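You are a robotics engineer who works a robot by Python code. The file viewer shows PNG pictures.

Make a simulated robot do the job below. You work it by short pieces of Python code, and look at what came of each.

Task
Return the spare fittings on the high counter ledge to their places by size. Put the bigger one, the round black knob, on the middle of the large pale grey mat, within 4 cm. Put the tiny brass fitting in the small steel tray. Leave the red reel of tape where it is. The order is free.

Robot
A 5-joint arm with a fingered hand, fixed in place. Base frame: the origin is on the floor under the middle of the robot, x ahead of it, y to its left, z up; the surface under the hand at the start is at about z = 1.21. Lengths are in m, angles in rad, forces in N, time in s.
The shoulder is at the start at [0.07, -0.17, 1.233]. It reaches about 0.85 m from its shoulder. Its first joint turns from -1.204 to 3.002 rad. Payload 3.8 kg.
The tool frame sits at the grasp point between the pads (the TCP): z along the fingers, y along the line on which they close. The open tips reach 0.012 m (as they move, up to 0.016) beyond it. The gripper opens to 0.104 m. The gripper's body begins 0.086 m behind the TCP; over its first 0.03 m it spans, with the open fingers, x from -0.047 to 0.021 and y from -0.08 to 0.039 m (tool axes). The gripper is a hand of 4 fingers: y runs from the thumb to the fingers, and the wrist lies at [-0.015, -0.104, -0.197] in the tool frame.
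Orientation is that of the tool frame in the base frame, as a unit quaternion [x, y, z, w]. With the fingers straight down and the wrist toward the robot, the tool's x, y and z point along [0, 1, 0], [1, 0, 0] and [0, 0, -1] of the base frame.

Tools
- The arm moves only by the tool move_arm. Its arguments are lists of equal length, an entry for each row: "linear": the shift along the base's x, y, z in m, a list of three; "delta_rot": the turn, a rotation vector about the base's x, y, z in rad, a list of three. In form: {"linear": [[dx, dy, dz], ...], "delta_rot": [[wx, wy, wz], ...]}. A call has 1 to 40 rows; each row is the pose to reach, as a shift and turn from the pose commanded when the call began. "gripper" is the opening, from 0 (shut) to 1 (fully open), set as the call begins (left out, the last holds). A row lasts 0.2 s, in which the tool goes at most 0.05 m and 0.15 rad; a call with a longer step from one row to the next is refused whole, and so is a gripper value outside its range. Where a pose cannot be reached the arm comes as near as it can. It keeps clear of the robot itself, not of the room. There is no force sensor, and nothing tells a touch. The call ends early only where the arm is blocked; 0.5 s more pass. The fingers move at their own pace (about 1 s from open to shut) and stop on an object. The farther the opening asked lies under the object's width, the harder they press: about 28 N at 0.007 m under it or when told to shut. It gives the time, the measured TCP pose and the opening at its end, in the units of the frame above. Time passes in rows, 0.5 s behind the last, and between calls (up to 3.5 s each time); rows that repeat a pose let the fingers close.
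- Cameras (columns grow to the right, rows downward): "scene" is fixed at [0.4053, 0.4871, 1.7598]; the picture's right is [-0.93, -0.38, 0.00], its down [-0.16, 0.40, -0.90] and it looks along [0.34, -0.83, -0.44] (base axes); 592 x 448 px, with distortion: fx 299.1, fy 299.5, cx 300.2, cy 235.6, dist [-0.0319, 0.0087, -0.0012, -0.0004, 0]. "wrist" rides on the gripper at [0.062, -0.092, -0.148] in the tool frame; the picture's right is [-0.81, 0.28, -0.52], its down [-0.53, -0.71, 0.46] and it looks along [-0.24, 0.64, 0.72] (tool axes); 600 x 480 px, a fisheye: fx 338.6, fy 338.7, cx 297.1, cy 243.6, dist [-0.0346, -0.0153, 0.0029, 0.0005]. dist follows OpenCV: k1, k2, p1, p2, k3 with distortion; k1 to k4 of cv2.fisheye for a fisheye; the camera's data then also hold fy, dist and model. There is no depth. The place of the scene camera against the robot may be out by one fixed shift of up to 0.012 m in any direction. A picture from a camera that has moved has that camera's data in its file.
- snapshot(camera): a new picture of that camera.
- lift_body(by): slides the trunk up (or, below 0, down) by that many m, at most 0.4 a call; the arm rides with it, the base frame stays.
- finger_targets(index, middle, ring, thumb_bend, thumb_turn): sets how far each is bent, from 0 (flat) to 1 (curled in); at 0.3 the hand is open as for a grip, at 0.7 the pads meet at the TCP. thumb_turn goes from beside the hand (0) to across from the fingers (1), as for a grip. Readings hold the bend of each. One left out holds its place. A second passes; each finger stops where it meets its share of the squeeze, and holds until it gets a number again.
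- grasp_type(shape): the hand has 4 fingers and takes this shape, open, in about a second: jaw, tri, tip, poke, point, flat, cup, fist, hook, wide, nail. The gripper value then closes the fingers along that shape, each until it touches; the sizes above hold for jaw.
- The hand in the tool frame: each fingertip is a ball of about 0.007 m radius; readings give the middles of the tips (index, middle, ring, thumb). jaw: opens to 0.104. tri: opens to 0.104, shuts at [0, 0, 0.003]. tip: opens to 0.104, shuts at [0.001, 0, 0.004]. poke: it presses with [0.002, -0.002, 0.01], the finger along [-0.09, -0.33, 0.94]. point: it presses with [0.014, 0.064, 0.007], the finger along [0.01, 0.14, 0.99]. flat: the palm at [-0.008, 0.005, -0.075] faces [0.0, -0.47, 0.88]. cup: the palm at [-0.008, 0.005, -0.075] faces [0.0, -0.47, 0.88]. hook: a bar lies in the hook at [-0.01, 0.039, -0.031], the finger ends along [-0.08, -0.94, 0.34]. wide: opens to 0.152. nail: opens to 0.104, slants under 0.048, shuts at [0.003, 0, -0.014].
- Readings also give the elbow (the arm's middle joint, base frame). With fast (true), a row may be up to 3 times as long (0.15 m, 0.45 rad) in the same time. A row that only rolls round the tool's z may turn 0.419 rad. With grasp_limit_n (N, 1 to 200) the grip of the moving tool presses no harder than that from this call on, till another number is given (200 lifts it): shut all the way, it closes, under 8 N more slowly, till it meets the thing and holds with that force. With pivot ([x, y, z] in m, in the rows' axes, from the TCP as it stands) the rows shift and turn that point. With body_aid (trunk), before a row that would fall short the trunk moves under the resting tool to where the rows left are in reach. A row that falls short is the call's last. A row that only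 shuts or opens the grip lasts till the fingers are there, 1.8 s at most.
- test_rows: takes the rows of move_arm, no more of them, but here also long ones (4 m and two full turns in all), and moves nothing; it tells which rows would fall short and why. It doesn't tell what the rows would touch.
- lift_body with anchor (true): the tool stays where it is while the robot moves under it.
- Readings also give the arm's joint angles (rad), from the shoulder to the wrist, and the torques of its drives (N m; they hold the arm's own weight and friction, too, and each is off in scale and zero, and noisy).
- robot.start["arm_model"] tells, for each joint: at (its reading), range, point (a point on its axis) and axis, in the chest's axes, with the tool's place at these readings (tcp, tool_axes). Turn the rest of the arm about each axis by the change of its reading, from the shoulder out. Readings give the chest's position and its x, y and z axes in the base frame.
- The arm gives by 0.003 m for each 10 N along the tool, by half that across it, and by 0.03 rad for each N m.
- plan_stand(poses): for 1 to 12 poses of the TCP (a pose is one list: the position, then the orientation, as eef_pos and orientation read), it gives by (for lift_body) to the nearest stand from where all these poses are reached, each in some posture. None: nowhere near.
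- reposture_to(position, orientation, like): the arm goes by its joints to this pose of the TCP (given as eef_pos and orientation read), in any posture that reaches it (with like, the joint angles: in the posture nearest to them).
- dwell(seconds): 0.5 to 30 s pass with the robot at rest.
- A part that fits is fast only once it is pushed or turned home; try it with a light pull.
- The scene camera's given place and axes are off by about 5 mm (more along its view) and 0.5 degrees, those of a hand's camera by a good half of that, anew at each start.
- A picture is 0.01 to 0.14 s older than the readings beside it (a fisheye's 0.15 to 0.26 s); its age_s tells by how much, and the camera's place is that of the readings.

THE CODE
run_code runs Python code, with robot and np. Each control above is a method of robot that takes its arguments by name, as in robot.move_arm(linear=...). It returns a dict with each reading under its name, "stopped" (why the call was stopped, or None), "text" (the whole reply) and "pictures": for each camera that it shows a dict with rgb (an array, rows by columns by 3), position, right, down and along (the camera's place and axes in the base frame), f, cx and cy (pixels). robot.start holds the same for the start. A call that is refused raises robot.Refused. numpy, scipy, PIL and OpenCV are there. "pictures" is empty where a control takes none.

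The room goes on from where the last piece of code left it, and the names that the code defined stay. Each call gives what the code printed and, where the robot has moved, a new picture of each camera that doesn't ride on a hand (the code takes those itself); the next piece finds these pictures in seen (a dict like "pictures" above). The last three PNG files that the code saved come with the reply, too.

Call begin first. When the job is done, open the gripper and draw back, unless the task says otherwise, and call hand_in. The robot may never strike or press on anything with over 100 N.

Request:
begin()

```text
The code runs in /workdir/runs/start0.
clock: 0.0
eef_pos: [0.6019, -0.3585, 1.4442]
orientation: [0.707, 0.707, 0.001, 0.0]
width: 0.1034
shape: jaw
bend: [0.3, 0.3, 0.3, 0.3, 0.97]
fingertips: [[0.0058, 0.0591, 0.003], [-0.0112, 0.0578, 0.0042], [-0.0276, 0.0591, 0.0003], [-0.0004, -0.0595, 0.002]]
joint angles: [2.217, 0.335, 0.0, 0.244, 0.0, -1.813, -0.335]
joint torques: [15.11, -4.07, 0.75, 4.36, 0.15, 0.48, -0.09]
elbow: [0.307, -0.279, 1.4513]
trunk travel left (down, up): [-0.685, 0.255]
chest position: [-0.0012, 0.0, 1.2321]
chest axes: [[1.0, 0.0, -0.0001], [0.0, 1.0, 0.0002], [0.0001, -0.0002, 1.0]]
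at 0 s; pictures: scene
```

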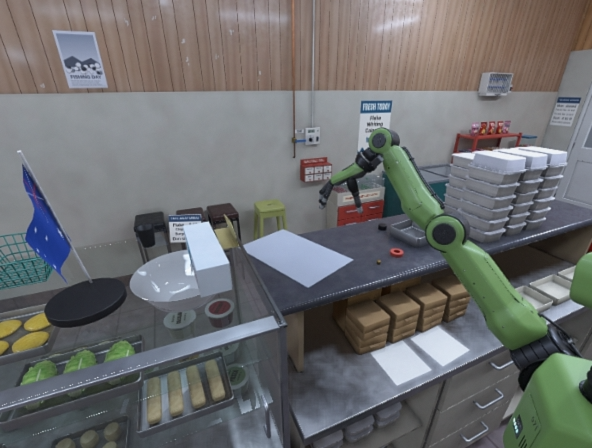

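```python
from PIL import Image
import cv2
print({k:v for k,v in robot.start.items() if k not in ('pictures',)})
s=robot.snapshot(camera='scene'); w=robot.snapshot(camera='wrist')
print(s.keys()); 
for r in (s,w):
    for k,p in r['pictures'].items():
        print(k,{a:b for a,b in p.items() if a!='rgb'})
im=Image.fromarray(s['pictures']['scene']['rgb'])
im.crop((230,140,490,320)).resize((1300,900),Image.BICUBIC).save('s.png')
Image.fromarray(w['pictures']['wrist']['rgb']).resize((1200,960),Image.BICUBIC).save('w.png')
```

```text
{'stopped': None, 'text': 'clock: 0.0\neef_pos: [0.6019, -0.3585, 1.4442]\norientation: [0.707, 0.707, 0.001, 0.0]\nwidth: 0.1034\nshape: jaw\nbend: [0.3, 0.3, 0.3, 0.3, 0.97]\nfingertips: [[0.0058, 0.0591, 0.003], [-0.0112, 0.0578, 0.0042], [-0.0276, 0.0591, 0.0003], [-0.0004, -0.0595, 0.002]]\njoint angles: [2.217, 0.335, 0.0, 0.244, 0.0, -1.813, -0.335]\njoint torques: [15.11, -4.07, 0.75, 4.36, 0.15, 0.48, -0.09]\nelbow: [0.307, -0.279, 1.4513]\ntrunk travel left (down, up): [-0.685, 0.255]\nchest position: [-0.0012, 0.0, 1.2321]\nchest axes: [[1.0, 0.0, -0.0001], [0.0, 1.0, 0.0002], [0.0001, -0.0002, 1.0]]', 'clock': 0.0, 'eef_pos': [0.6019, -0.3585, 1.4442], 'orientation': [0.707, 0.707, 0.001, 0.0], 'width': 0.1034, 'shape': 'jaw', 'bend': [0.3, 0.3, 0.3, 0.3, 0.97], 'fingertips': [[0.0058, 0.0591, 0.003], [-0.0112, 0.0578, 0.0042], [-0.0276, 0.0591, 0.0003], [-0.0004, -0.0595, 0.002]], 'joint angles': [2.217, 0.335, 0.0, 0.244, 0.0, -1.813, -0.335], 'joint torques': [15.11, -4.07, 0.75, 4.36, 0.15, 0.48, -0.09], 'elbow': [0.307, -0.279, 1.4513], 'trunk travel left (down, up)': [-0.685, 0.255], 'chest position': [-0.0012, 0.0, 1.2321], 'chest axes': [[1.0, 0.0, -0.0001], [0.0, 1.0, 0.0002], [0.0001, -0.0002, 1.0]], 'arm_model': {'at':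 [2.21587, 0.33528, 0.0, 0.24365, 0.0, -1.81357, -0.33528], 'range': [[-1.15192, 2.96706], [-0.40143, 2.56563], [0.0, 0.0], [0.03491, 2.51327], [0.0, 0.0], [-2.00713, 2.00713], [-3.00197, 3.00197]], 'point': [[0.0699, -0.1002, 0.0001], [0.0699, -0.1693, 0.0001], [0.1468, -0.2028, 0.0579], [0.3083, -0.281, 0.2166], [0.3842, -0.3123, 0.2651], [0.4974, -0.3738, 0.4085], [0.5305, -0.3738, 0.3646]], 'axis': [[0.0, -1.0, 0.0002], [0.6013, -0.0002, -0.799], [0.0, 0.0, 0.0], [-0.2629, -0.9444, -0.1976], [0.0, 0.0, 0.0], [-0.2629, -0.9444, -0.1976], [0.6019, -0.0004, -0.7986]], 'slides': [False, False, False, False, False, False, False], 'tcp': [0.6019, -0.3589, 0.2113], 'tool_axes': [[0.0001, 1.0, -0.0004], [1.0, -0.0001, 0.0001], [0.0001, -0.0004, -1.0]]}}
dict_keys(['stopped', 'text', 'taken', 'pictures'])
scene {'position': array([0.4053, 0.4871, 1.7598]), 'right': array([-0.9266, -0.3761,  0.    ]), 'down': array([-0.1638,  0.4035, -0.9002]), 'along': array([ 0.3385, -0.8341, -0.4355]), 'f': 299.1, 'cx': 300.2, 'cy': 235.6, 'fy': 299.5, 'dist': array([-0.0319,  0.0087, -0.0012, -0.0004,  0.    ]), 'model': 'radial', 'age_s': 0.099}
wrist {'position': array([ 0.5086, -0.2971,  1.592 ]), 'right': array([ 0.2754, -0.8098,  0.518 ]), 'down': array([-0.7134, -0.5334, -0.4545]), 'along': array([ 0.6444, -0.2443, -0.7246]), 'f': 338.6, 'cx': 297.1, 'cy': 243.6, 'fy': 338.7, 'dist': array([-0.0346, -0.0153,  0.0029,  0.0005]), 'model': 'fisheye', 'age_s': 0.195}
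at 0 s; pictures: s.png, w.png
```

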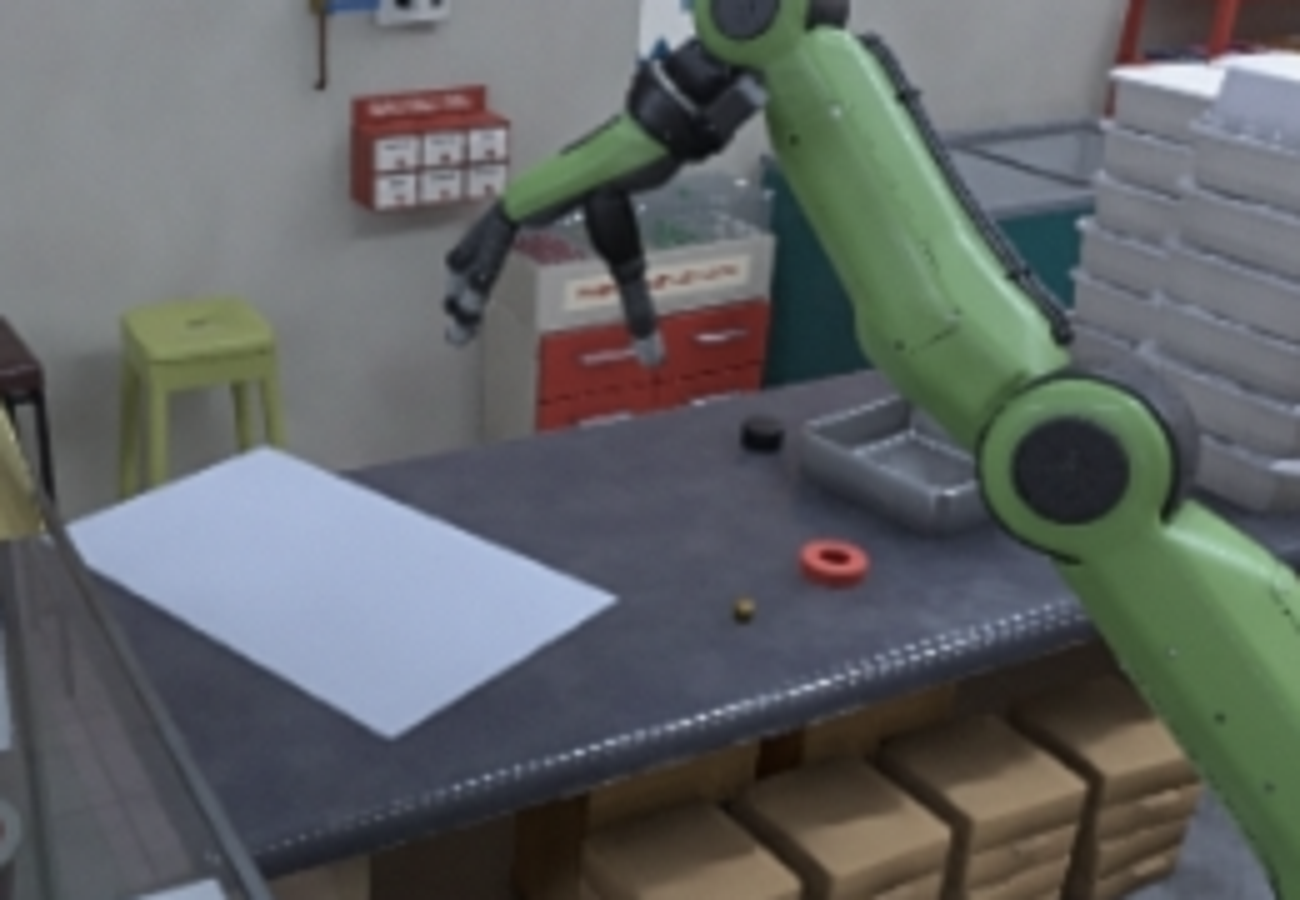

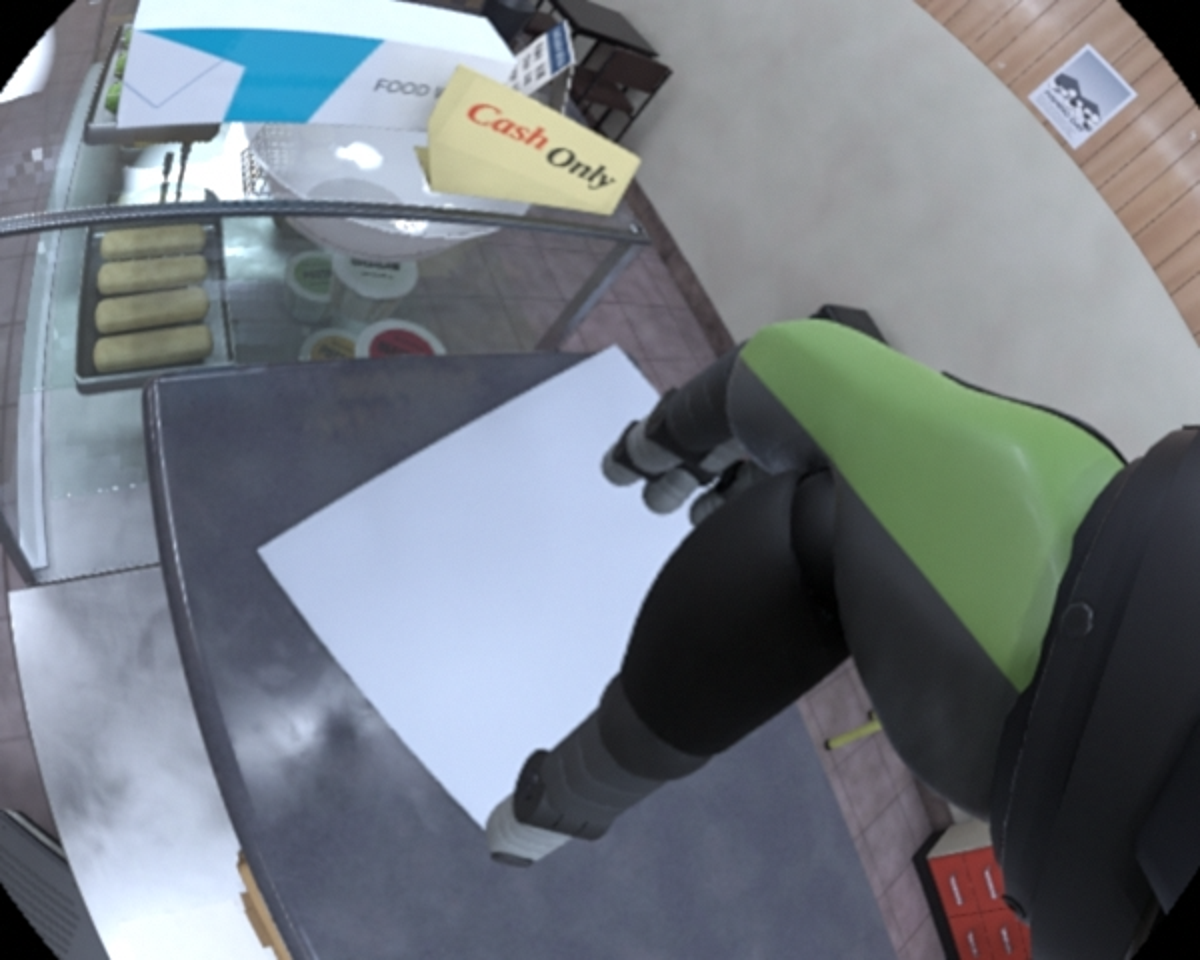

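```python
from scipy.spatial.transform import Rotation as Rot
from scipy.optimize import least_squares
np.set_printoptions(precision=4,suppress=True,linewidth=150)
def K(p): return np.array([[p['f'],0,p['cx']],[0,p['fy'],p['cy']],[0,0,1.]])
def Rc(p): return np.array([p['right'],p['down'],p['along']]).T
def ray(p,u,v):
    pt=np.array([[[u,v]]],float)
    if p['model']=='fisheye': n=cv2.fisheye.undistortPoints(pt,K(p),np.array(p['dist'],float))
    else: n=cv2.undistortPoints(pt,K(p),np.array(p['dist'],float))
    d=Rc(p)@np.array([n[0,0,0],n[0,0,1],1]); return d/np.linalg.norm(d)
def onz(p,u,v,z):
    d=ray(p,u,v); o=np.array(p['position']); return o+d*(z-o[2])/d[2]
def proj(p,X):
    X=np.atleast_2d(X); c=(X-p['position'])@Rc(p)
    if p['model']=='fisheye': r,_=cv2.fisheye.projectPoints(c.reshape(-1,1,3),np.zeros(3),np.zeros(3),K(p),np.array(p['dist'],float))
    else: r,_=cv2.projectPoints(c,np.zeros(3),np.zeros(3),K(p),np.array(p['dist'],float))
    return r.reshape(-1,2)
def tri(obs):
    A=np.zeros((3,3));b=np.zeros(3)
    for p,u,v in obs:
        d=ray(p,u,v);M=np.eye(3)-np.outer(d,d);A+=M;b+=M@p['position']
    X=np.linalg.solve(A,b); return X,[proj(p,X)[0]-[u,v] for p,u,v in obs]
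S0=s['pictures']['scene'];W0=w['pictures']['wrist']
def sc(x,y): return 230+(x+.5)/5-.5,140+(y+.5)/5-.5
for n,xy in dict(m1=(265,446),m2=(619,598),m3=(392,739),m4=(62,528),knob=(762,440),brass=(743,612),reel=(833,568),t1=(802,430),t2=(937,500),t3=(897,397)).items():
    print(n,sc(*xy),onz(S0,*sc(*xy),1.21))
print(tri([(S0,*sc(392,739)),(W0,128.5,275)]))
print(tri([(S0,*sc(62,528)),(W0,307.5,172)]))
print(onz(W0,128.5,275,1.21),onz(W0,307.5,172,1.21))
```

```text
m1 (282.6, 228.8) [ 0.9308 -0.6006  1.21  ]
m2 (353.4, 259.2) [ 0.5795 -0.4563  1.21  ]
m3 (308.0, 287.4) [ 0.6711 -0.2324  1.21  ]
m4 (242.0, 245.2) [ 1.0135 -0.3982  1.21  ]
knob (382.0, 227.6) [ 0.5239 -0.7796  1.21  ]
brass (378.2, 262.0) [ 0.4924 -0.47    1.21  ]
reel (396.2, 253.2) [ 0.4393 -0.5608  1.21  ]
t1 (390.0, 225.6) [ 0.4933 -0.8158  1.21  ]
t2 (417.0, 239.6) [ 0.3716 -0.7116  1.21  ]
t3 (409.0, 219.0) [ 0.4181 -0.9303  1.21  ]
(array([ 0.6694, -0.2418,  1.201 ]), [array([1.5372, 0.8451]), array([ 1.9873, -3.9037])])
(array([ 1.01  , -0.3934,  1.2127]), [array([0.054 , 0.0794]), array([ 0.0967, -0.156 ])])
[ 0.66   -0.2437  1.21  ] [ 1.013 -0.394  1.21 ]
at 0 s; pictures: none, as the robot has not moved
```

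```python
AM=robot.start['arm_model']
q0=np.array(AM['at']);PT=np.array(AM['point']);AX=np.array(AM['axis']);RG=np.array(AM['range'])
act=[0,1,3,5,6]
T0=np.array(AM['tool_axes']).T
def fk(q,cz=1.2321,full=False):
    R=np.eye(3);t=np.zeros(3);pts=[]
    for i in act:
        pts.append(R@PT[i]+t+[-.0012,0,cz])
        Ri=Rot.from_rotvec(AX[i]/np.linalg.norm(AX[i])*(q[i]-q0[i])).as_matrix()
        t=t+R@(PT[i]-Ri@PT[i]);R=R@Ri
    p=R@np.array(AM['tcp'])+t+[-.0012,0,cz]
    return (p,R@T0,np.array(pts)) if full else (p,R@T0)
def full(x):
    q=np.zeros(7);q[act]=x[:5];return q
def Rdown(yaw): # yaw of tool y (thumb->fingers) from base x
    return Rot.from_euler('z',yaw).as_matrix()@np.array([[0,1,0],[1,0,0],[0,0,-1.]]).T
def ik(p,R,cz=None,qi=None,wr=0.2):
    qi=q0 if qi is None else qi
    def f(x):
        P,RR=fk(full(x),x[5] if cz is None else cz)
        return np.r_[P-p,wr*Rot.from_matrix(RR@R.T).as_rotvec(),1e-5*(x[5]-1.23)]
    lo=np.r_[RG[act,0],1.2321-.685];hi=np.r_[RG[act,1],1.2321+.255]
    x0=np.clip(np.r_[np.array(qi)[act],1.23],lo+1e-3,hi-1e-3)
    r=least_squares(f,x0,bounds=(lo,hi))
    return full(r.x),(r.x[5] if cz is None else cz),np.linalg.norm(r.fun[:3]),np.linalg.norm(r.fun[3:6])/wr
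print(fk(q0,full=True))
for n,p in dict(knob=(.524,-.78,1.22),brass=(.492,-.47,1.21),tray=(.40,-.82,1.23),mat=(.80,-.42,1.22)).items():
    print(n)
    for yaw in range(-90,61,10):
        q,cz,e,er=ik(np.array(p),Rdown(np.radians(yaw)))
        if er<0.15: print('  ',yaw,q,round(cz,3),round(e,4),round(er,3),fk(q,cz,True)[2][2])
```

```text
(array([ 0.6007, -0.3589,  1.4434]), array([[ 0.0001,  1.    ,  0.0001],
       [ 1.    , -0.0001, -0.0004],
       [-0.0004,  0.0001, -1.    ]]), array([[ 0.0687, -0.1002,  1.2322],
       [ 0.0687, -0.1693,  1.2322],
       [ 0.3071, -0.281 ,  1.4487],
       [ 0.4962, -0.3738,  1.6406],
       [ 0.5293, -0.3738,  1.5967]]))
knob
   -80 [ 1.1701  0.9177  0.      0.3835  0.     -1.0489  0.6118] 1.454 0.0218 0.11 [ 0.2702 -0.439   1.4007]
   -70 [ 1.296   0.9241  0.      0.2805  0.     -0.9931  0.3912] 1.433 0.0173 0.082 [ 0.2737 -0.4403  1.4062]
   -60 [ 1.4527  0.9371  0.      0.1735  0.     -0.9585  0.154 ] 1.403 0.0159 0.075 [ 0.2718 -0.4429  1.4089]
   -50 [ 1.6097  0.952   0.      0.0825  0.     -0.947  -0.0775] 1.37 0.0181 0.088 [ 0.2643 -0.4459  1.4077]
   -40 [ 1.7413  0.9628  0.      0.0349  0.     -0.9731 -0.2867] 1.337 0.0229 0.116 [ 0.2548 -0.448   1.3989]
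brass
   -90 [ 0.4667  0.6749  0.      1.7072  0.     -2.0071  1.2812] 1.487 0.0123 0.072 [ 0.2144 -0.3815  1.2638]
   -80 [ 0.4609  0.6735  0.      1.75    0.     -2.0071  1.1479] 1.487 0.0028 0.014 [ 0.2133 -0.3811  1.2627]
   -70 [ 0.4401  0.6723  0.      1.7853  0.     -1.9611  1.0215] 1.487 0.0061 0.066 [ 0.2087 -0.3808  1.2595]
   -60 [ 0.4151  0.6697  0.      1.8153  0.     -1.9013  0.8995] 1.487 0.0117 0.127 [ 0.2032 -0.3801  1.2556]
   -10 [ 2.2504  0.5615  0.      0.4677  0.     -2.0071 -0.4249] 0.975 0.0129 0.111 [ 0.2736 -0.3501  1.1787]
   0 [ 2.3028  0.5586  0.      0.3662  0.     -2.0071 -0.5564] 0.978 0.005 0.046 [ 0.2631 -0.3492  1.1928]
   10 [ 2.3759  0.5651  0.      0.2033  0.     -1.9707 -0.6961] 0.988 0.0 0.0 [ 0.2461 -0.3511  1.215 ]
   20 [ 2.439   0.5811  0.      0.0349  0.     -1.9184 -0.8434] 1.005 0.0022 0.039 [ 0.2295 -0.3557  1.2411]
   30 [ 2.4191  0.5812  0.      0.0349  0.     -1.9656 -0.992 ] 1.017 0.0068 0.116 [ 0.2341 -0.3557  1.2498]
tray
   -90 [ 1.1452  1.066   0.      0.3342  0.     -1.1286  0.6511] 1.462 0.0041 0.021 [ 0.2305 -0.4665  1.4216]
   -80 [ 1.3011  1.0844  0.      0.235   0.     -1.0696  0.4022] 1.44 0.0003 0.001 [ 0.2296 -0.4695  1.4264]
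   -70 [ 1.4757  1.1101  0.      0.2211  0.     -1.1087  0.1418] 1.391 0.0 0.0 [ 0.2218 -0.4735  1.406 ]
   -60 [ 1.636   1.129   0.      0.0772  0.     -1.0243 -0.0997] 1.387 0.0017 0.009 [ 0.2116 -0.4763  1.426 ]
   -50 [ 1.7771  1.1463  0.      0.0349  0.     -1.042  -0.3235] 1.362 0.0061 0.031 [ 0.1995 -0.4787  1.4198]
   -40 [ 1.8904  1.1551  0.      0.0349  0.     -1.1012 -0.5212] 1.334 0.0121 0.063 [ 0.1896 -0.4799  1.4052]
   -30 [ 1.9806  1.1593  0.      0.0349  0.     -1.161  -0.7004] 1.312 0.0194 0.102 [ 0.1814 -0.4805  1.3939]
   -20 [ 2.0505  1.1609  0.      0.0349  0.     -1.2217 -0.8667] 1.297 0.0274 0.146 [ 0.175  -0.4807  1.3857]
mat
   -30 [ 1.4073  0.3506  0.      0.2644  0.     -0.9409  0.1836] 1.426 0.023 0.122 [ 0.3882 -0.2859  1.4032]
   -20 [ 1.4922  0.345   0.      0.1775  0.     -0.9243  0.0273] 1.401 0.0225 0.106 [ 0.3896 -0.2842  1.4055]
at 0 s; pictures: none, as the robot has not moved
```

```python
im.crop((380,120,592,300)).resize((1272,1080),Image.BICUBIC).save('s.png')
for n,uv in dict(stack_front=(487,242),stack_l=(447,222),stack_r=(547,226),edge1=(283,313),edge2=(445,265),edge3=(590,222),back1=(300,234),back2=(405,214)).items():
    print(n,onz(S0,*uv,1.21))
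P=onz(S0,487,242,1.21)
for z in (1.3,1.35,1.4,1.45,1.5): print(z,proj(S0,[P[0],P[1],z]))
print(tri([(S0,284,322),(W0,0,113)]))
print(tri([(S0,232,222),(W0,320,117)]))
```

```text
stack_front [ 0.1023 -0.7962  1.21  ]
stack_l [ 0.2487 -0.9599  1.21  ]
stack_r [-0.1836 -1.0849  1.21  ]
edge1 [ 0.6925 -0.0947  1.21  ]
edge2 [ 0.2691 -0.537   1.21  ]
edge3 [-0.3943 -1.2203  1.21  ]
back1 [ 0.8393 -0.5801  1.21  ]
back2 [ 0.4414 -0.9905  1.21  ]
1.3 [[493.1784 221.7052]]
1.35 [[496.7549 209.8349]]
1.4 [[500.4498 197.5177]]
1.45 [[504.2691 184.731 ]]
1.5 [[508.2195 171.4504]]
(array([0.6583, 0.0099, 1.2946]), [array([-7.687 , -6.0384]), array([-10.6224,  15.2949])])
(array([ 1.0096, -0.3458,  1.3274]), [array([0.4467, 0.989 ]), array([ 1.5877, -1.6604])])
at 0 s; pictures: s.png
```

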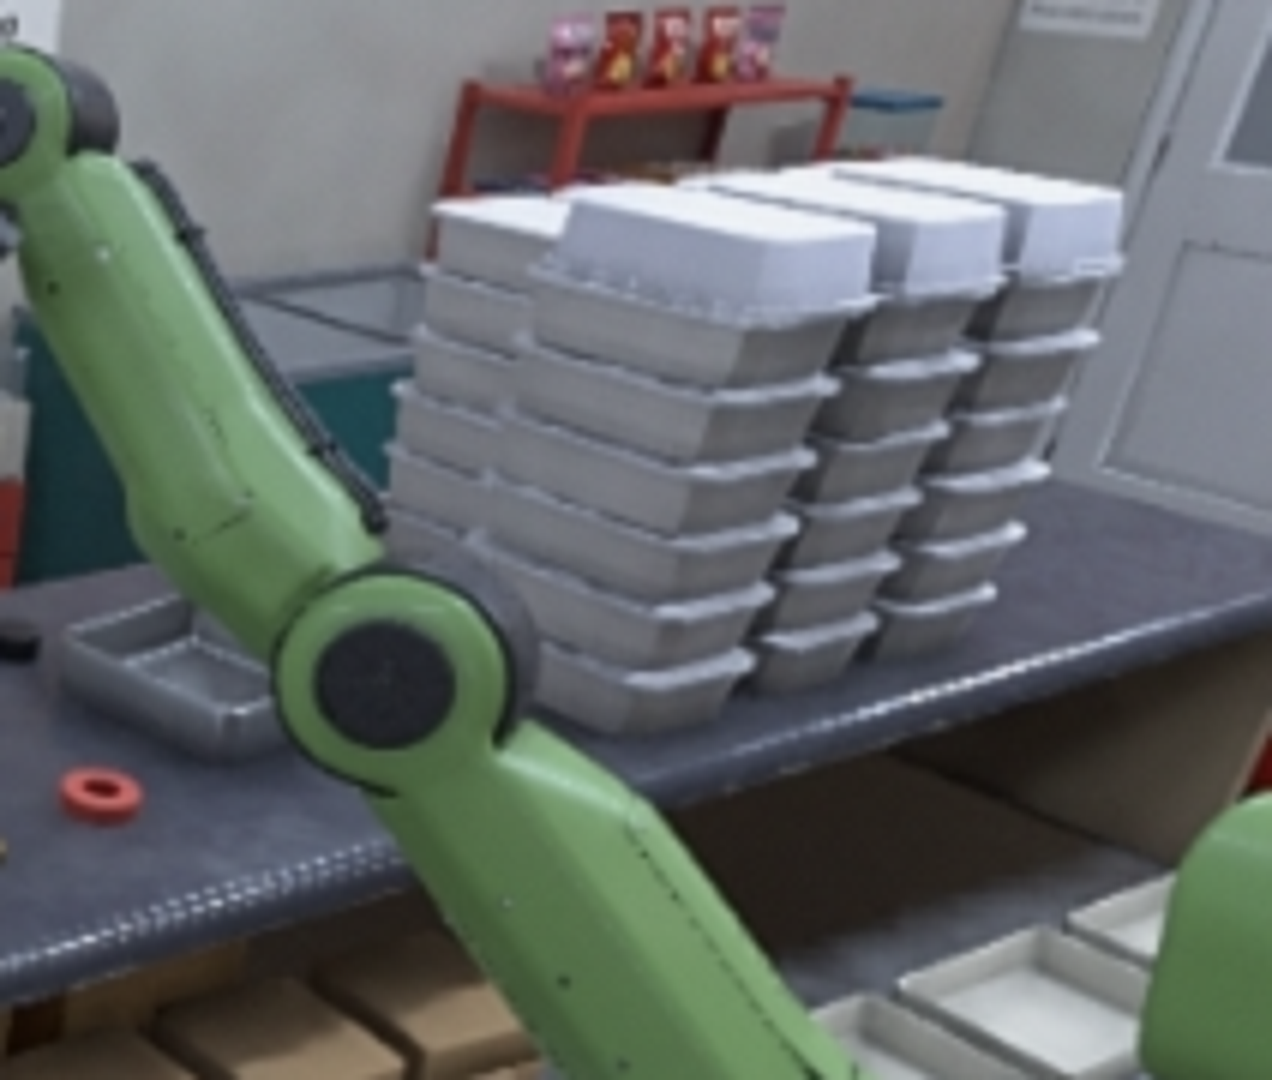

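```python
ST={'r':robot.start}
def upd(r):
    ST['r']=r
    print('t',r['clock'],'pos',r['eef_pos'],'w',r['width'],'q',r['joint angles'],'cz',r['chest position'][2],'stop',r['stopped'])
    return r
def cur():
    r=ST['r'];return np.array(r['eef_pos']),Rot.from_quat(r['orientation']).as_matrix(),np.array(r['joint angles']),r['chest position'][2]
def campose(P,R):
    p=dict(W0); p['position']=P+R@np.array([.062,-.092,-.148])
    Rt=T0.T@Rc(W0); RR=R@Rt
    p['right'],p['down'],p['along']=RR.T
    return p
OBJ=dict(knob=(.524,-.78,1.22),brass=(.492,-.47,1.21),tray=(.40,-.82,1.23),reel=(.44,-.56,1.21),mat=(.80,-.42,1.21))
r=upd(robot.lift_body(by=0.2))
print(r['text'])
P,R,q,cz=cur();print(fk(q,cz))
for p in [(.45,-.55,1.42),(.45,-.6,1.40),(.42,-.5,1.42),(.47,-.65,1.38)]:
  for yaw in (-20,-40,-60):
    q,c,e,er=ik(np.array(p),Rdown(np.radians(yaw)),cz=cz,wr=0.02)
    P,R=fk(q,cz);cp=campose(P,R)
    print(p,yaw,q,round(e,4),round(er,2),R[:,2],{n:proj(cp,o)[0].round() for n,o in OBJ.items()})
```

```text
t 2.8 pos [0.6026, -0.3596, 1.6418] w 0.1034 q [2.217, 0.337, 0.0, 0.241, 0.0, -1.812, -0.335] cz 1.4314 stop None
clock: 2.8
eef_pos: [0.6026, -0.3596, 1.6418]
orientation: [0.707, 0.707, 0.001, 0.0]
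width: 0.1034
shape: jaw
bend: [0.3, 0.3, 0.3, 0.3, 0.97]
fingertips: [[0.0058, 0.0591, 0.003], [-0.0112, 0.0578, 0.0042], [-0.0276, 0.0591, 0.0003], [-0.0004, -0.0595, 0.002]]
joint angles: [2.217, 0.337, 0.0, 0.241, 0.0, -1.812, -0.335]
joint torques: [15.62, -4.08, 0.92, 5.01, 0.16, 0.29, -0.02]
elbow: [0.3061, -0.2847, 1.6509]
trunk travel left (down, up): [-0.885, 0.055]
chest position: [-0.0003, -0.001, 1.4314]
chest axes: [[1.0, 0.0, -0.0002], [0.0, 1.0, 0.0002], [0.0002, -0.0002, 1.0]]
(array([ 0.6005, -0.3598,  1.6425]), array([[ 0.0015,  1.    ,  0.0002],
       [ 1.    , -0.0015,  0.0011],
       [ 0.0011,  0.0002, -1.    ]]))
(0.45, -0.55, 1.42) -20 [ 2.037   0.8396  0.      0.0349  0.     -1.9759 -0.5217] 0.0013 0.62 [-0.4121  0.3767 -0.8296] {'knob': array([473., 301.]), 'brass': array([232., 259.]), 'tray': array([477., 398.]), 'reel': array([292., 323.]), 'mat': array([272.,  60.])}
(0.45, -0.55, 1.42) -40 [ 2.0013  0.8517  0.      0.0845  0.     -2.0071 -0.236 ] 0.0016 0.73 [-0.3611  0.5275 -0.769 ] {'knob': array([477., 233.]), 'brass': array([230., 261.]), 'tray': array([506., 327.]), 'reel': array([306., 305.]), 'mat': array([211.,  54.])}
(0.45, -0.55, 1.42) -60 [ 2.0146  0.8745  0.      0.0629  0.     -2.0071  0.0375] 0.0019 0.85 [-0.2524  0.6675 -0.7005] {'knob': array([469., 171.]), 'brass': array([235., 266.]), 'tray': array([523., 257.]), 'reel': array([320., 288.]), 'mat': array([159.,  72.])}
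(0.45, -0.6, 1.4) -20 [ 2.0322  0.9076  0.      0.0349  0.     -1.8122 -0.5916] 0.0009 0.46 [-0.2942  0.3076 -0.9049] {'knob': array([423., 298.]), 'brass': array([164., 259.]), 'tray': array([437., 400.]), 'reel': array([227., 326.]), 'mat': array([213.,  65.])}
(0.45, -0.6, 1.4) -40 [ 1.7611  0.8741  0.      0.4137  0.     -2.0071 -0.2386] 0.0014 0.54 [-0.3384  0.3709 -0.8648] {'knob': array([400., 219.]), 'brass': array([139., 265.]), 'tray': array([439., 313.]), 'reel': array([222., 307.]), 'mat': array([119.,  45.])}
(0.45, -0.6, 1.4) -60 [ 1.7778  0.8934  0.      0.386   0.     -2.0071  0.0227] 0.0019 0.62 [-0.225   0.508  -0.8314] {'knob': array([389., 178.]), 'brass': array([149., 295.]), 'tray': array([453., 262.]), 'reel': array([238., 313.]), 'mat': array([69., 91.])}
(0.42, -0.5, 1.42) -20 [ 2.0154  0.8127  0.      0.0349  0.     -2.0071 -0.4195] 0.0505 0.67 [-0.4446  0.4254 -0.7883] {'knob': array([491., 285.]), 'brass': array([248., 259.]), 'tray': array([498., 382.]), 'reel': array([313., 320.]), 'mat': array([272.,  51.])}
(0.42, -0.5, 1.42) -40 [ 2.0153  0.8173  0.      0.0349  0.     -2.0071 -0.3634] 0.0505 0.8 [-0.4318  0.4587 -0.7766] {'knob': array([493., 272.]), 'brass': array([248., 259.]), 'tray': array([505., 368.]), 'reel': array([317., 316.]), 'mat': array([260.,  49.])}
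(0.42, -0.5, 1.42) -60 [ 2.0151  0.822   0.      0.0349  0.     -2.0071 -0.3066] 0.0506 0.99 [-0.4169  0.4917 -0.7645] {'knob': array([494., 258.]), 'brass': array([248., 260.]), 'tray': array([512., 354.]), 'reel': array([320., 312.]), 'mat': array([247.,  48.])}
(0.47, -0.65, 1.38) -20 [ 1.9926  0.9342  0.      0.0349  0.     -1.5801 -0.6208] 0.0005 0.26 [-0.1791  0.1689 -0.9692] {'knob': array([358., 307.]), 'brass': array([ 77., 272.]), 'tray': array([383., 416.]), 'reel': array([145., 345.]), 'mat': array([137.,  66.])}
(0.47, -0.65, 1.38) -40 [ 1.4261  0.888   0.      0.8246  0.     -1.8885 -0.1206] 0.0004 0.31 [-0.2821  0.0587 -0.9576] {'knob': array([298., 236.]), 'brass': array([ 24., 323.]), 'tray': array([352., 329.]), 'reel': array([122., 361.]), 'mat': array([-4., 56.])}
(0.47, -0.65, 1.38) -60 [ 1.2252  0.9209  0.      1.1035  0.     -1.9243  0.2655] 0.0002 0.17 [-0.1457  0.0003 -0.9893] {'knob': array([255., 234.]), 'brass': array([ 34., 418.]), 'tray': array([336., 304.]), 'reel': array([139., 417.]), 'mat': array([-90., 158.])}
at 3 s; pictures: scene
```

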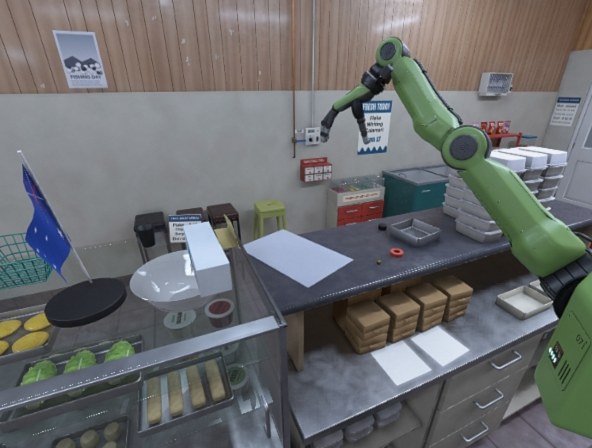

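```python
def rows_q(qt,step=0.03,rstep=0.09):
    P,R,q,cz=cur();P0,R0=fk(q,cz)
    for n in range(2,41):
        ss=np.linspace(0,1,n+1); ss=0.5*ss+0.5*(1-np.cos(np.pi*ss))/2
        ps=[fk(q+(qt-q)*a,cz) for a in ss]
        if max(np.linalg.norm(ps[i+1][0]-ps[i][0]) for i in range(n))<step and max(Rot.from_matrix(ps[i+1][1]@ps[i][1].T).magnitude() for i in range(n))<rstep: break
    lin=[(p-P0).tolist() for p,_ in ps[1:]];rot=[Rot.from_matrix(r@R0.T).as_rotvec().tolist() for _,r in ps[1:]]
    return lin,rot,np.array([p for p,_ in ps])
def snap(name=None,scale=2):
    p=robot.snapshot(camera='wrist')['pictures']['wrist']
    if name: Image.fromarray(p['rgb']).resize((600*scale,480*scale),Image.BICUBIC).save(name)
    return p
def crop(p,u,v,hw,name,size=900):
    u=int(round(u));v=int(round(v))
    Image.fromarray(p['rgb']).crop((u-hw,v-hw,u+hw,v+hw)).resize((size,size),Image.BICUBIC).save(name)
    print(name,'origin',u-hw,v-hw,'scale',size/(2*hw))
qt=np.array([1.72,0.80,0,0.45,0,-1.95,-0.25])
lin,rot,ps=rows_q(qt);print(ps, fk(qt,cur()[3]))
print(robot.test_rows(linear=lin,delta_rot=rot)['text'])
```

```text
[[ 0.6005 -0.3598  1.6425]
 [ 0.6006 -0.369   1.6328]
 [ 0.6003 -0.3805  1.6206]
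 [ 0.5993 -0.3941  1.6059]
 [ 0.5972 -0.4095  1.5891]
 [ 0.5939 -0.4264  1.5705]
 [ 0.5889 -0.4443  1.5507]
 [ 0.5823 -0.4628  1.5301]
 [ 0.574  -0.4812  1.5095]
 [ 0.5642 -0.4992  1.4895]
 [ 0.5533 -0.5164  1.4705]
 [ 0.5416 -0.5322  1.4531]
 [ 0.5297 -0.5466  1.4377]
 [ 0.5182 -0.5591  1.4244]
 [ 0.5075 -0.5698  1.4133]
 [ 0.4982 -0.5785  1.4044]
 [ 0.4905 -0.5852  1.3977]] (array([ 0.4905, -0.5852,  1.3977]), array([[ 0.5199,  0.7824, -0.3429],
       [ 0.8521, -0.4466,  0.2729],
       [ 0.0604, -0.434 , -0.8989]]))
every row is in reach
fingertips at the last pose, as now bent (base frame): [[0.539, -0.605, 1.371], [0.531, -0.619, 1.369], [0.524, -0.635, 1.372], [0.445, -0.558, 1.423]]
at 3 s; pictures: scene
```

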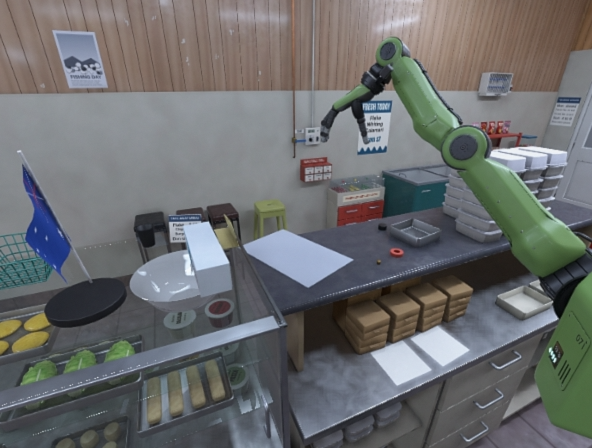

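```python
r=upd(robot.move_arm(linear=lin,delta_rot=rot))
robot.dwell(seconds=0.5)
W1=snap('w.png')
print({n:proj(W1,o)[0].round() for n,o in OBJ.items()})
```

```text
t 6.5 pos [0.4926, -0.5852, 1.3977] w 0.1034 q [1.723, 0.799, 0.0, 0.449, 0.0, -1.95, -0.255] cz 1.4309 stop None
{'knob': array([400., 267.]), 'brass': array([139., 297.]), 'tray': array([430., 359.]), 'reel': array([223., 346.]), 'mat': array([130.,  57.])}
at 7 s; pictures: scene, w.png
```

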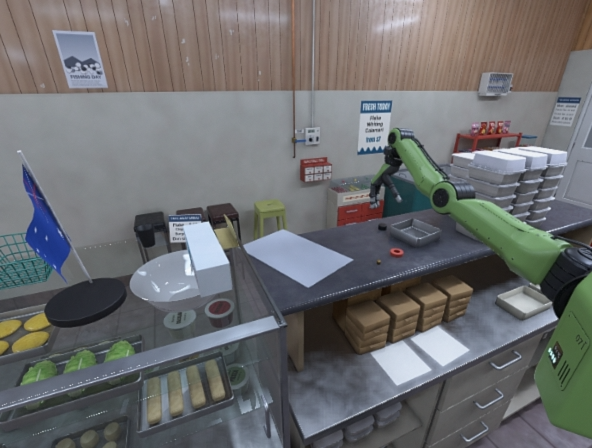

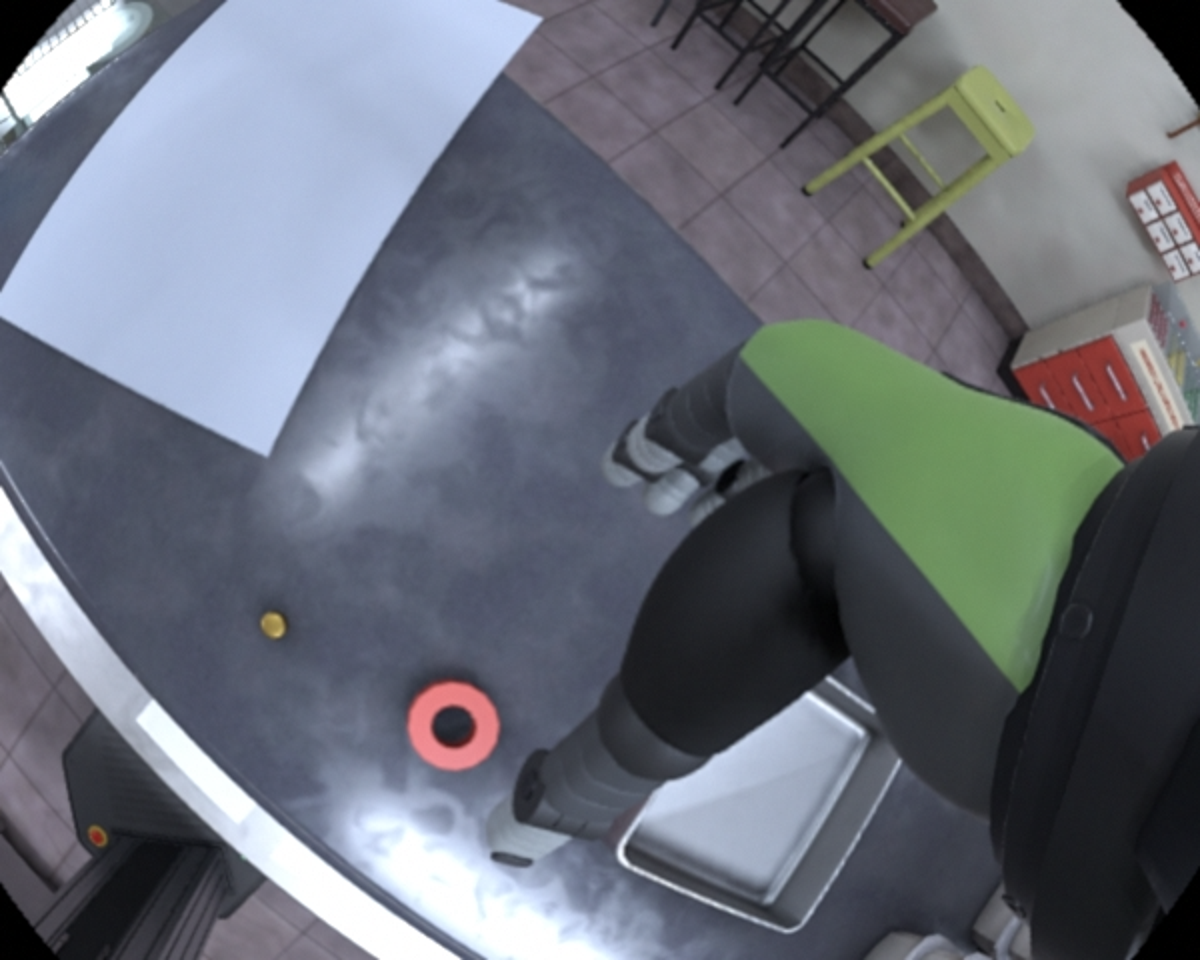

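```python
crop(W1,136,312,20,'b1.png',600)
S1=seen['scene']
cz=cur()[3]
q,c,e,er=ik(np.array([.49,-.74,1.36]),Rdown(np.radians(-50)),cz=cz,qi=cur()[2],wr=0.02)
print(q,e,er,fk(q,cz,True))
lin,rot,ps=rows_q(q);print(ps)
t=robot.test_rows(linear=lin,delta_rot=rot)['text'];print(t)
if t.startswith('every'):
    r=upd(robot.move_arm(linear=lin,delta_rot=rot))
    robot.dwell(seconds=0.5)
    W2=snap('w.png')
```

```text
b1.png origin 116 292 scale 15.0
[ 1.6414  0.9578  0.      0.3659  0.     -1.353  -0.1028] 3.3792516238523816e-05 0.01913075550274793 (array([ 0.49, -0.74,  1.36]), array([[ 0.7664,  0.6422, -0.0141],
       [ 0.6424, -0.7663,  0.0129],
       [-0.0025, -0.019 , -0.9998]]), array([[ 0.0687, -0.1002,  1.431 ],
       [ 0.0687, -0.1693,  1.431 ],
       [ 0.2615, -0.447 ,  1.4744],
       [ 0.4142, -0.6722,  1.5592],
       [ 0.4349, -0.6969,  1.5147]]))
[[ 0.4908 -0.5848  1.3982]
 [ 0.4928 -0.5971  1.3931]
 [ 0.495  -0.6149  1.3865]
 [ 0.4967 -0.6371  1.3792]
 [ 0.4973 -0.6618  1.3725]
 [ 0.4966 -0.6866  1.367 ]
 [ 0.4946 -0.7091  1.3633]
 [ 0.4922 -0.7274  1.3611]
 [ 0.49   -0.74    1.36  ]]
every row is in reach
fingertips at the last pose, as now bent (base frame): [[0.533, -0.781, 1.356], [0.52, -0.792, 1.355], [0.507, -0.803, 1.36], [0.453, -0.694, 1.36]]
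t 9.0 pos [0.4916, -0.7398, 1.3598] w 0.1035 q [1.642, 0.956, 0.0, 0.365, 0.0, -1.353, -0.098] cz 1.4309 stop None
at 9 s; pictures: scene, b1.png, w.png
```

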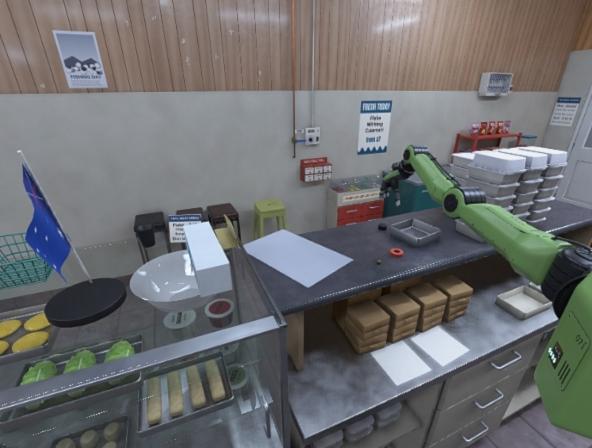

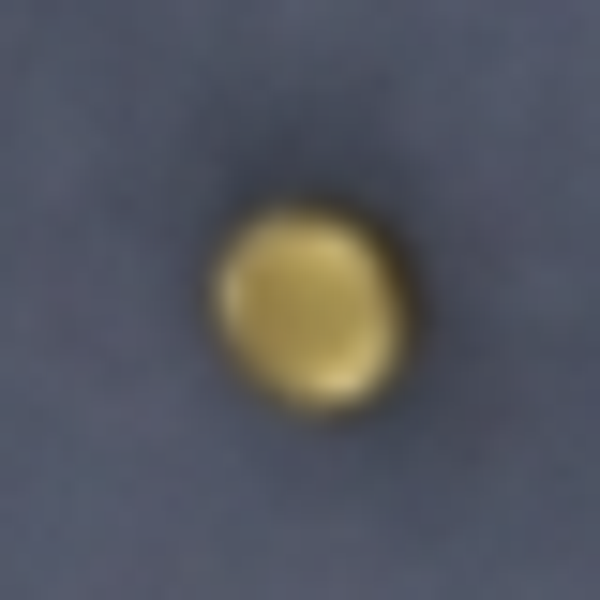

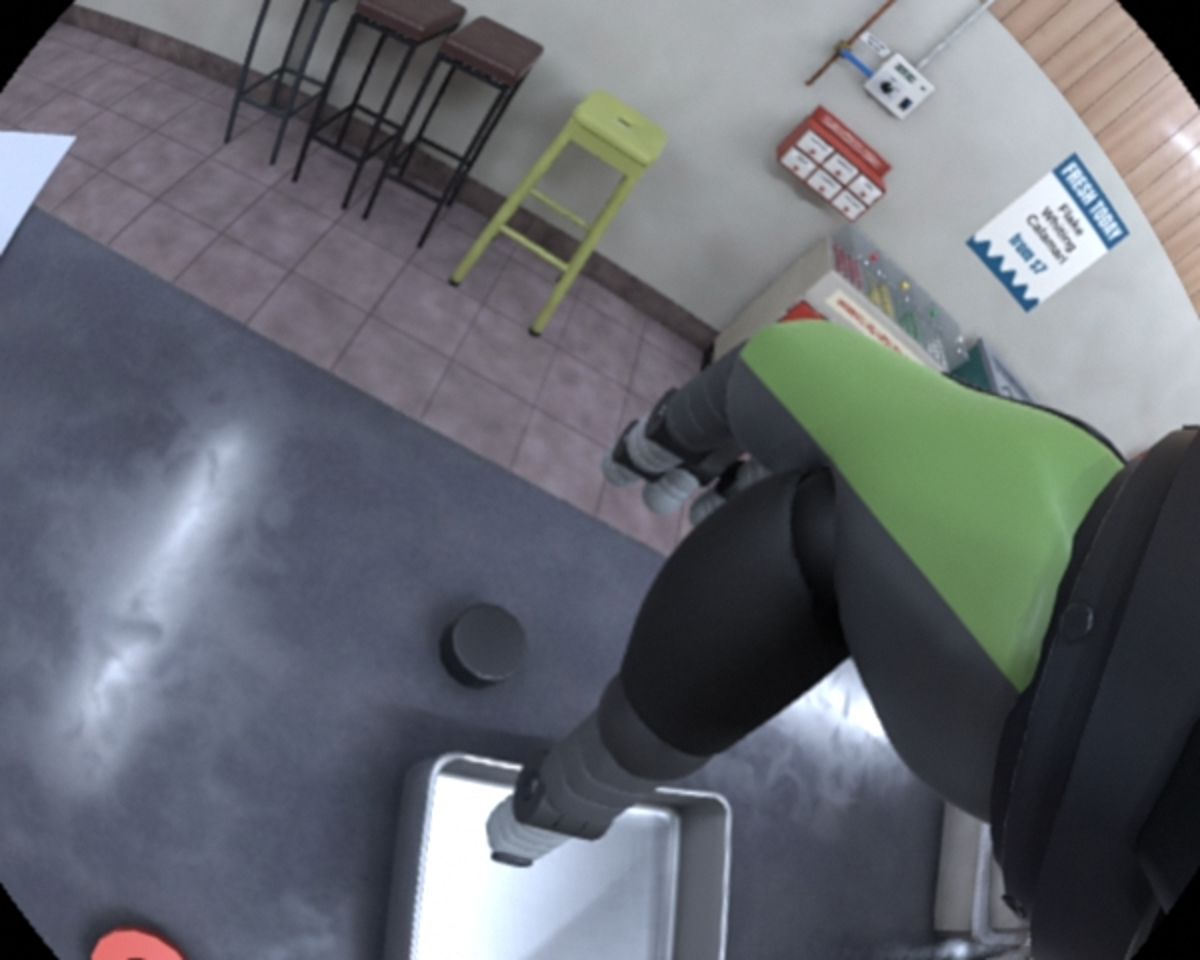

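```python
crop(W2,242,322,35,'k.png',840)
Image.fromarray(seen['scene']['rgb']).crop((365,205,455,275)).resize((1260,980),Image.BICUBIC).save('s.png')
def h(x,y): return (x+.5)/2-.5,(y+.5)/2-.5
print('m1',tri([(W1,*h(543,17)),(W2,*h(76,136))]),tri([(W1,*h(543,17)),(W2,*h(76,136)),(S0,*sc(265,446))]))
print('m2',tri([(W1,*h(268,457)),(S0,*sc(619,598))]))
print('brass',tri([(W1,136.2,312.1),(S0,*sc(743,608))]))
print('reel',tri([(W1,*h(453,726)),(S0,*sc(833,557))]))
print('knob',tri([(W2,*h(488,641)),(S0,*sc(762,426))]))
print('tray far right corner',tri([(W1,*h(905,745)),(W2,*h(726,798))]))
for z in (1.2,1.21): print(onz(W1,*h(543,17),z),onz(W1,*h(268,457),z),onz(W0,128.5,275,z),onz(W0,307.5,172,z))
```

```text
k.png origin 207 287 scale 12.0
m1 (array([ 0.9121, -0.6111,  1.2164]), [array([-0.9554,  0.911 ]), array([ 0.7653, -1.3427])]) (array([ 0.9339, -0.6124,  1.2018]), [array([-2.04  , -1.0794]), array([ 2.1289, -1.6491]), array([0.5538, 0.5594])])
m2 (array([ 0.5736, -0.4608,  1.2064]), [array([-0.253 , -6.1073]), array([1.8027, 0.5919])])
brass (array([ 0.4845, -0.4663,  1.2162]), [array([-0.9815, -7.5351]), array([2.3288, 0.2206])])
reel (array([ 0.4321, -0.5606,  1.2219]), [array([-1.786 , -7.9769]), array([ 2.4423, -0.2004])])
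knob (array([ 0.5158, -0.7748,  1.2252]), [array([-4.529 , -8.6899]), array([2.1235, 0.3669])])
tray far right corner (array([ 0.3869, -0.8295,  1.2644]), [array([-0.3181, -1.2864]), array([1.2185, 1.3323])])
[ 0.9339 -0.6162  1.2   ] [ 0.5679 -0.4602  1.2   ] [ 0.664  -0.2423  1.2   ] [ 1.0262 -0.3965  1.2   ]
[ 0.9224 -0.614   1.21  ] [ 0.5662 -0.4622  1.21  ] [ 0.66   -0.2437  1.21  ] [ 1.013 -0.394  1.21 ]
at 9 s; pictures: k.png, s.png
```

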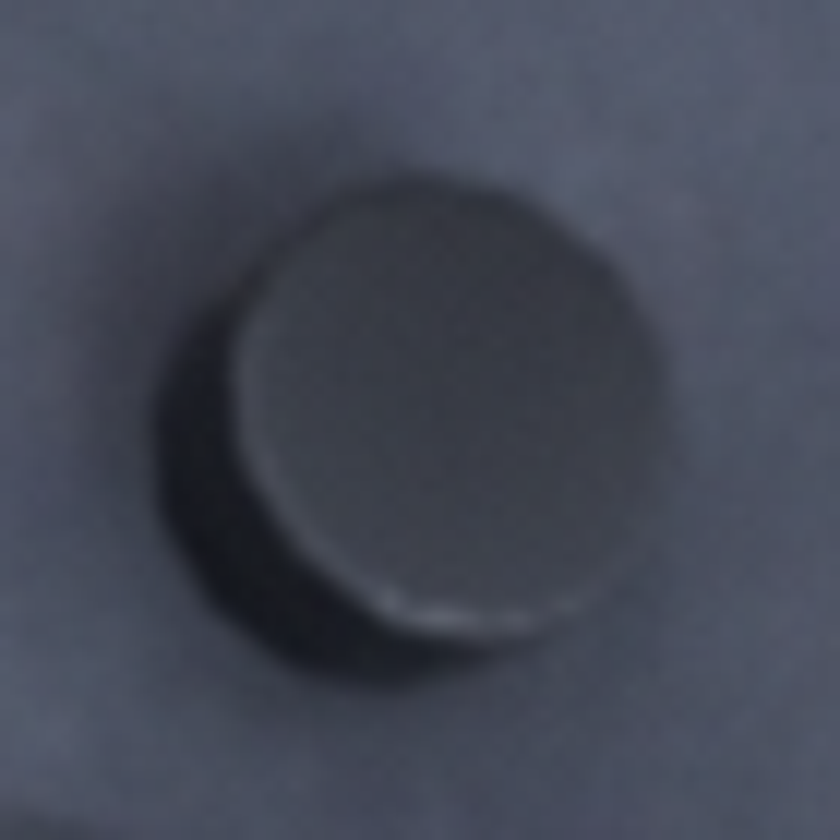

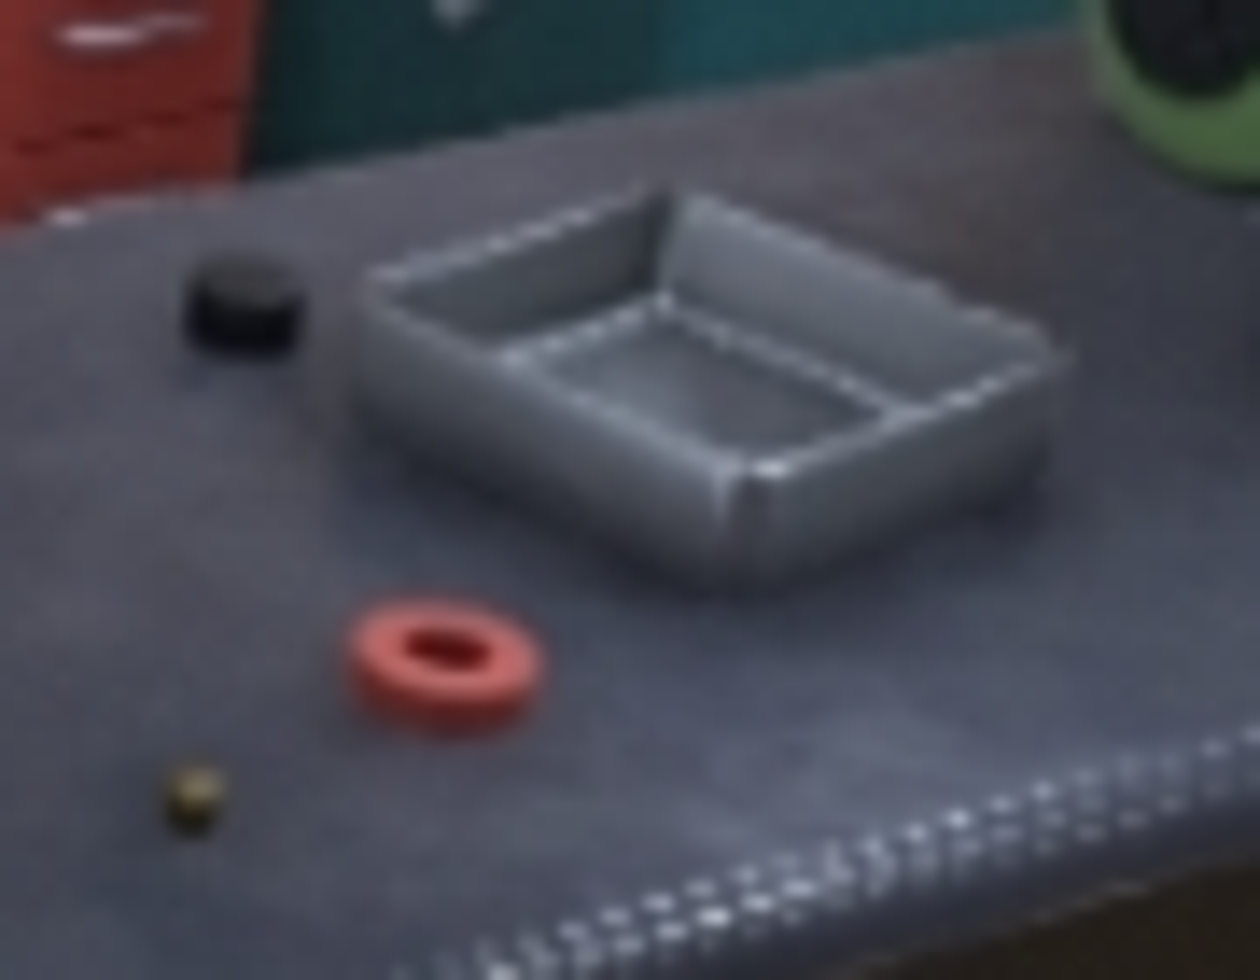

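```python
def goq(q,step=0.03,rstep=0.09,**kw):
    lin,rot,ps=rows_q(q,step,rstep)
    t=robot.test_rows(linear=lin,delta_rot=rot)['text']
    if not t.startswith('every'):
        print(t);return None
    r=upd(robot.move_arm(linear=lin,delta_rot=rot,**kw));return r
for z in (1.25,1.255): print([onz(W2,*h(440,755),z),onz(W2,*h(728,797),z),onz(W1,*h(618,860),z),onz(W1,*h(795,933),z)])
print(onz(W2,207+452/12-.5,287+405/12-.5,1.228))
q,c,e,er=ik(np.array([.55,-.73,1.30]),Rdown(np.radians(-55)),cz=cz,qi=cur()[2],wr=0.02)
print(q,e,er,fk(q,cz)); print(proj(campose(*fk(q,cz)),[.51,-.775,1.228]))
```

```text
[array([ 0.4689, -0.7204,  1.25  ]), array([ 0.3831, -0.8419,  1.25  ]), array([ 0.3461, -0.6424,  1.25  ]), array([ 0.2612, -0.7616,  1.25  ])]
[array([ 0.4692, -0.7187,  1.255 ]), array([ 0.385 , -0.8379,  1.255 ]), array([ 0.3485, -0.6407,  1.255 ]), array([ 0.2649, -0.758 ,  1.255 ])]
[ 0.5062 -0.7742  1.228 ]
[ 1.5073  0.8787  0.      0.2987  0.     -1.127   0.0997] 0.00011461094283534875 0.0599412607982931 (array([ 0.5499, -0.7299,  1.3   ]), array([[ 0.8155,  0.577 ,  0.046 ],
       [ 0.5786, -0.8147, -0.038 ],
       [ 0.0156,  0.0576, -0.9982]]))
[[313.4356 360.9648]]
at 9 s; pictures: none, as the robot has not moved
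```

```python
q,c,e,er=ik(np.array([.53,-.73,1.32]),Rdown(np.radians(-70)),cz=cz,qi=cur()[2],wr=0.02)
print(q,e,er,fk(q,cz))
goq(q)
robot.dwell(seconds=0.5);W3=snap('w3.png')
r=robot.grasp_type(shape='tri');print(r['width'],r['fingertips'],r['bend'])
def grip(g,n=5,**kw):
    r=robot.move_arm(linear=[[0,0,0]]*n,delta_rot=[[0,0,0]]*n,gripper=g,**kw);ST['r']=r
    print('g',g,'w',r['width'],r['fingertips'],r['bend'],r['eef_pos'],r['stopped']);return r
for g in (0.55,0.32):
    grip(g)
W3b=snap('w3b.png')
```

```text
[ 1.3456  0.9052  0.      0.5965  0.     -1.3432  0.377 ] 0.00014331359340648365 0.09284381322994115 (array([ 0.5299, -0.7299,  1.32  ]), array([[ 0.9237,  0.3745,  0.0811],
       [ 0.3775, -0.9256, -0.0253],
       [ 0.0656,  0.054 , -0.9964]]))
t 10.9 pos [0.5294, -0.7308, 1.3186] w 0.1035 q [1.342, 0.908, 0.0, 0.597, 0.0, -1.346, 0.377] cz 1.4317 stop None
0.1021 [[0.0082, 0.0589, 0.0029], [-0.0087, 0.0589, 0.0045], [-0.0246, -0.0074, -0.0496], [-0.0003, -0.0603, 0.0019]] [0.31, 0.3, 0.91, 0.3, 0.97]
g 0.55 w 0.0575 [[0.0089, 0.0364, 0.004], [-0.0094, 0.0362, 0.0043], [-0.0252, -0.0074, -0.0559], [0.0, -0.0363, 0.0026]] [0.47, 0.48, 0.95, 0.48, 1.0] [0.5292, -0.7323, 1.3205] None
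g 0.32 w 0.0326 [[0.0088, 0.0238, 0.0048], [-0.0096, 0.0225, 0.0037], [-0.0252, -0.0074, -0.0559], [-0.0007, -0.024, 0.0033]] [0.57, 0.58, 0.95, 0.58, 1.0] [0.5292, -0.7323, 1.3205] None
at 16 s; pictures: scene, w3.png, w3b.png
```

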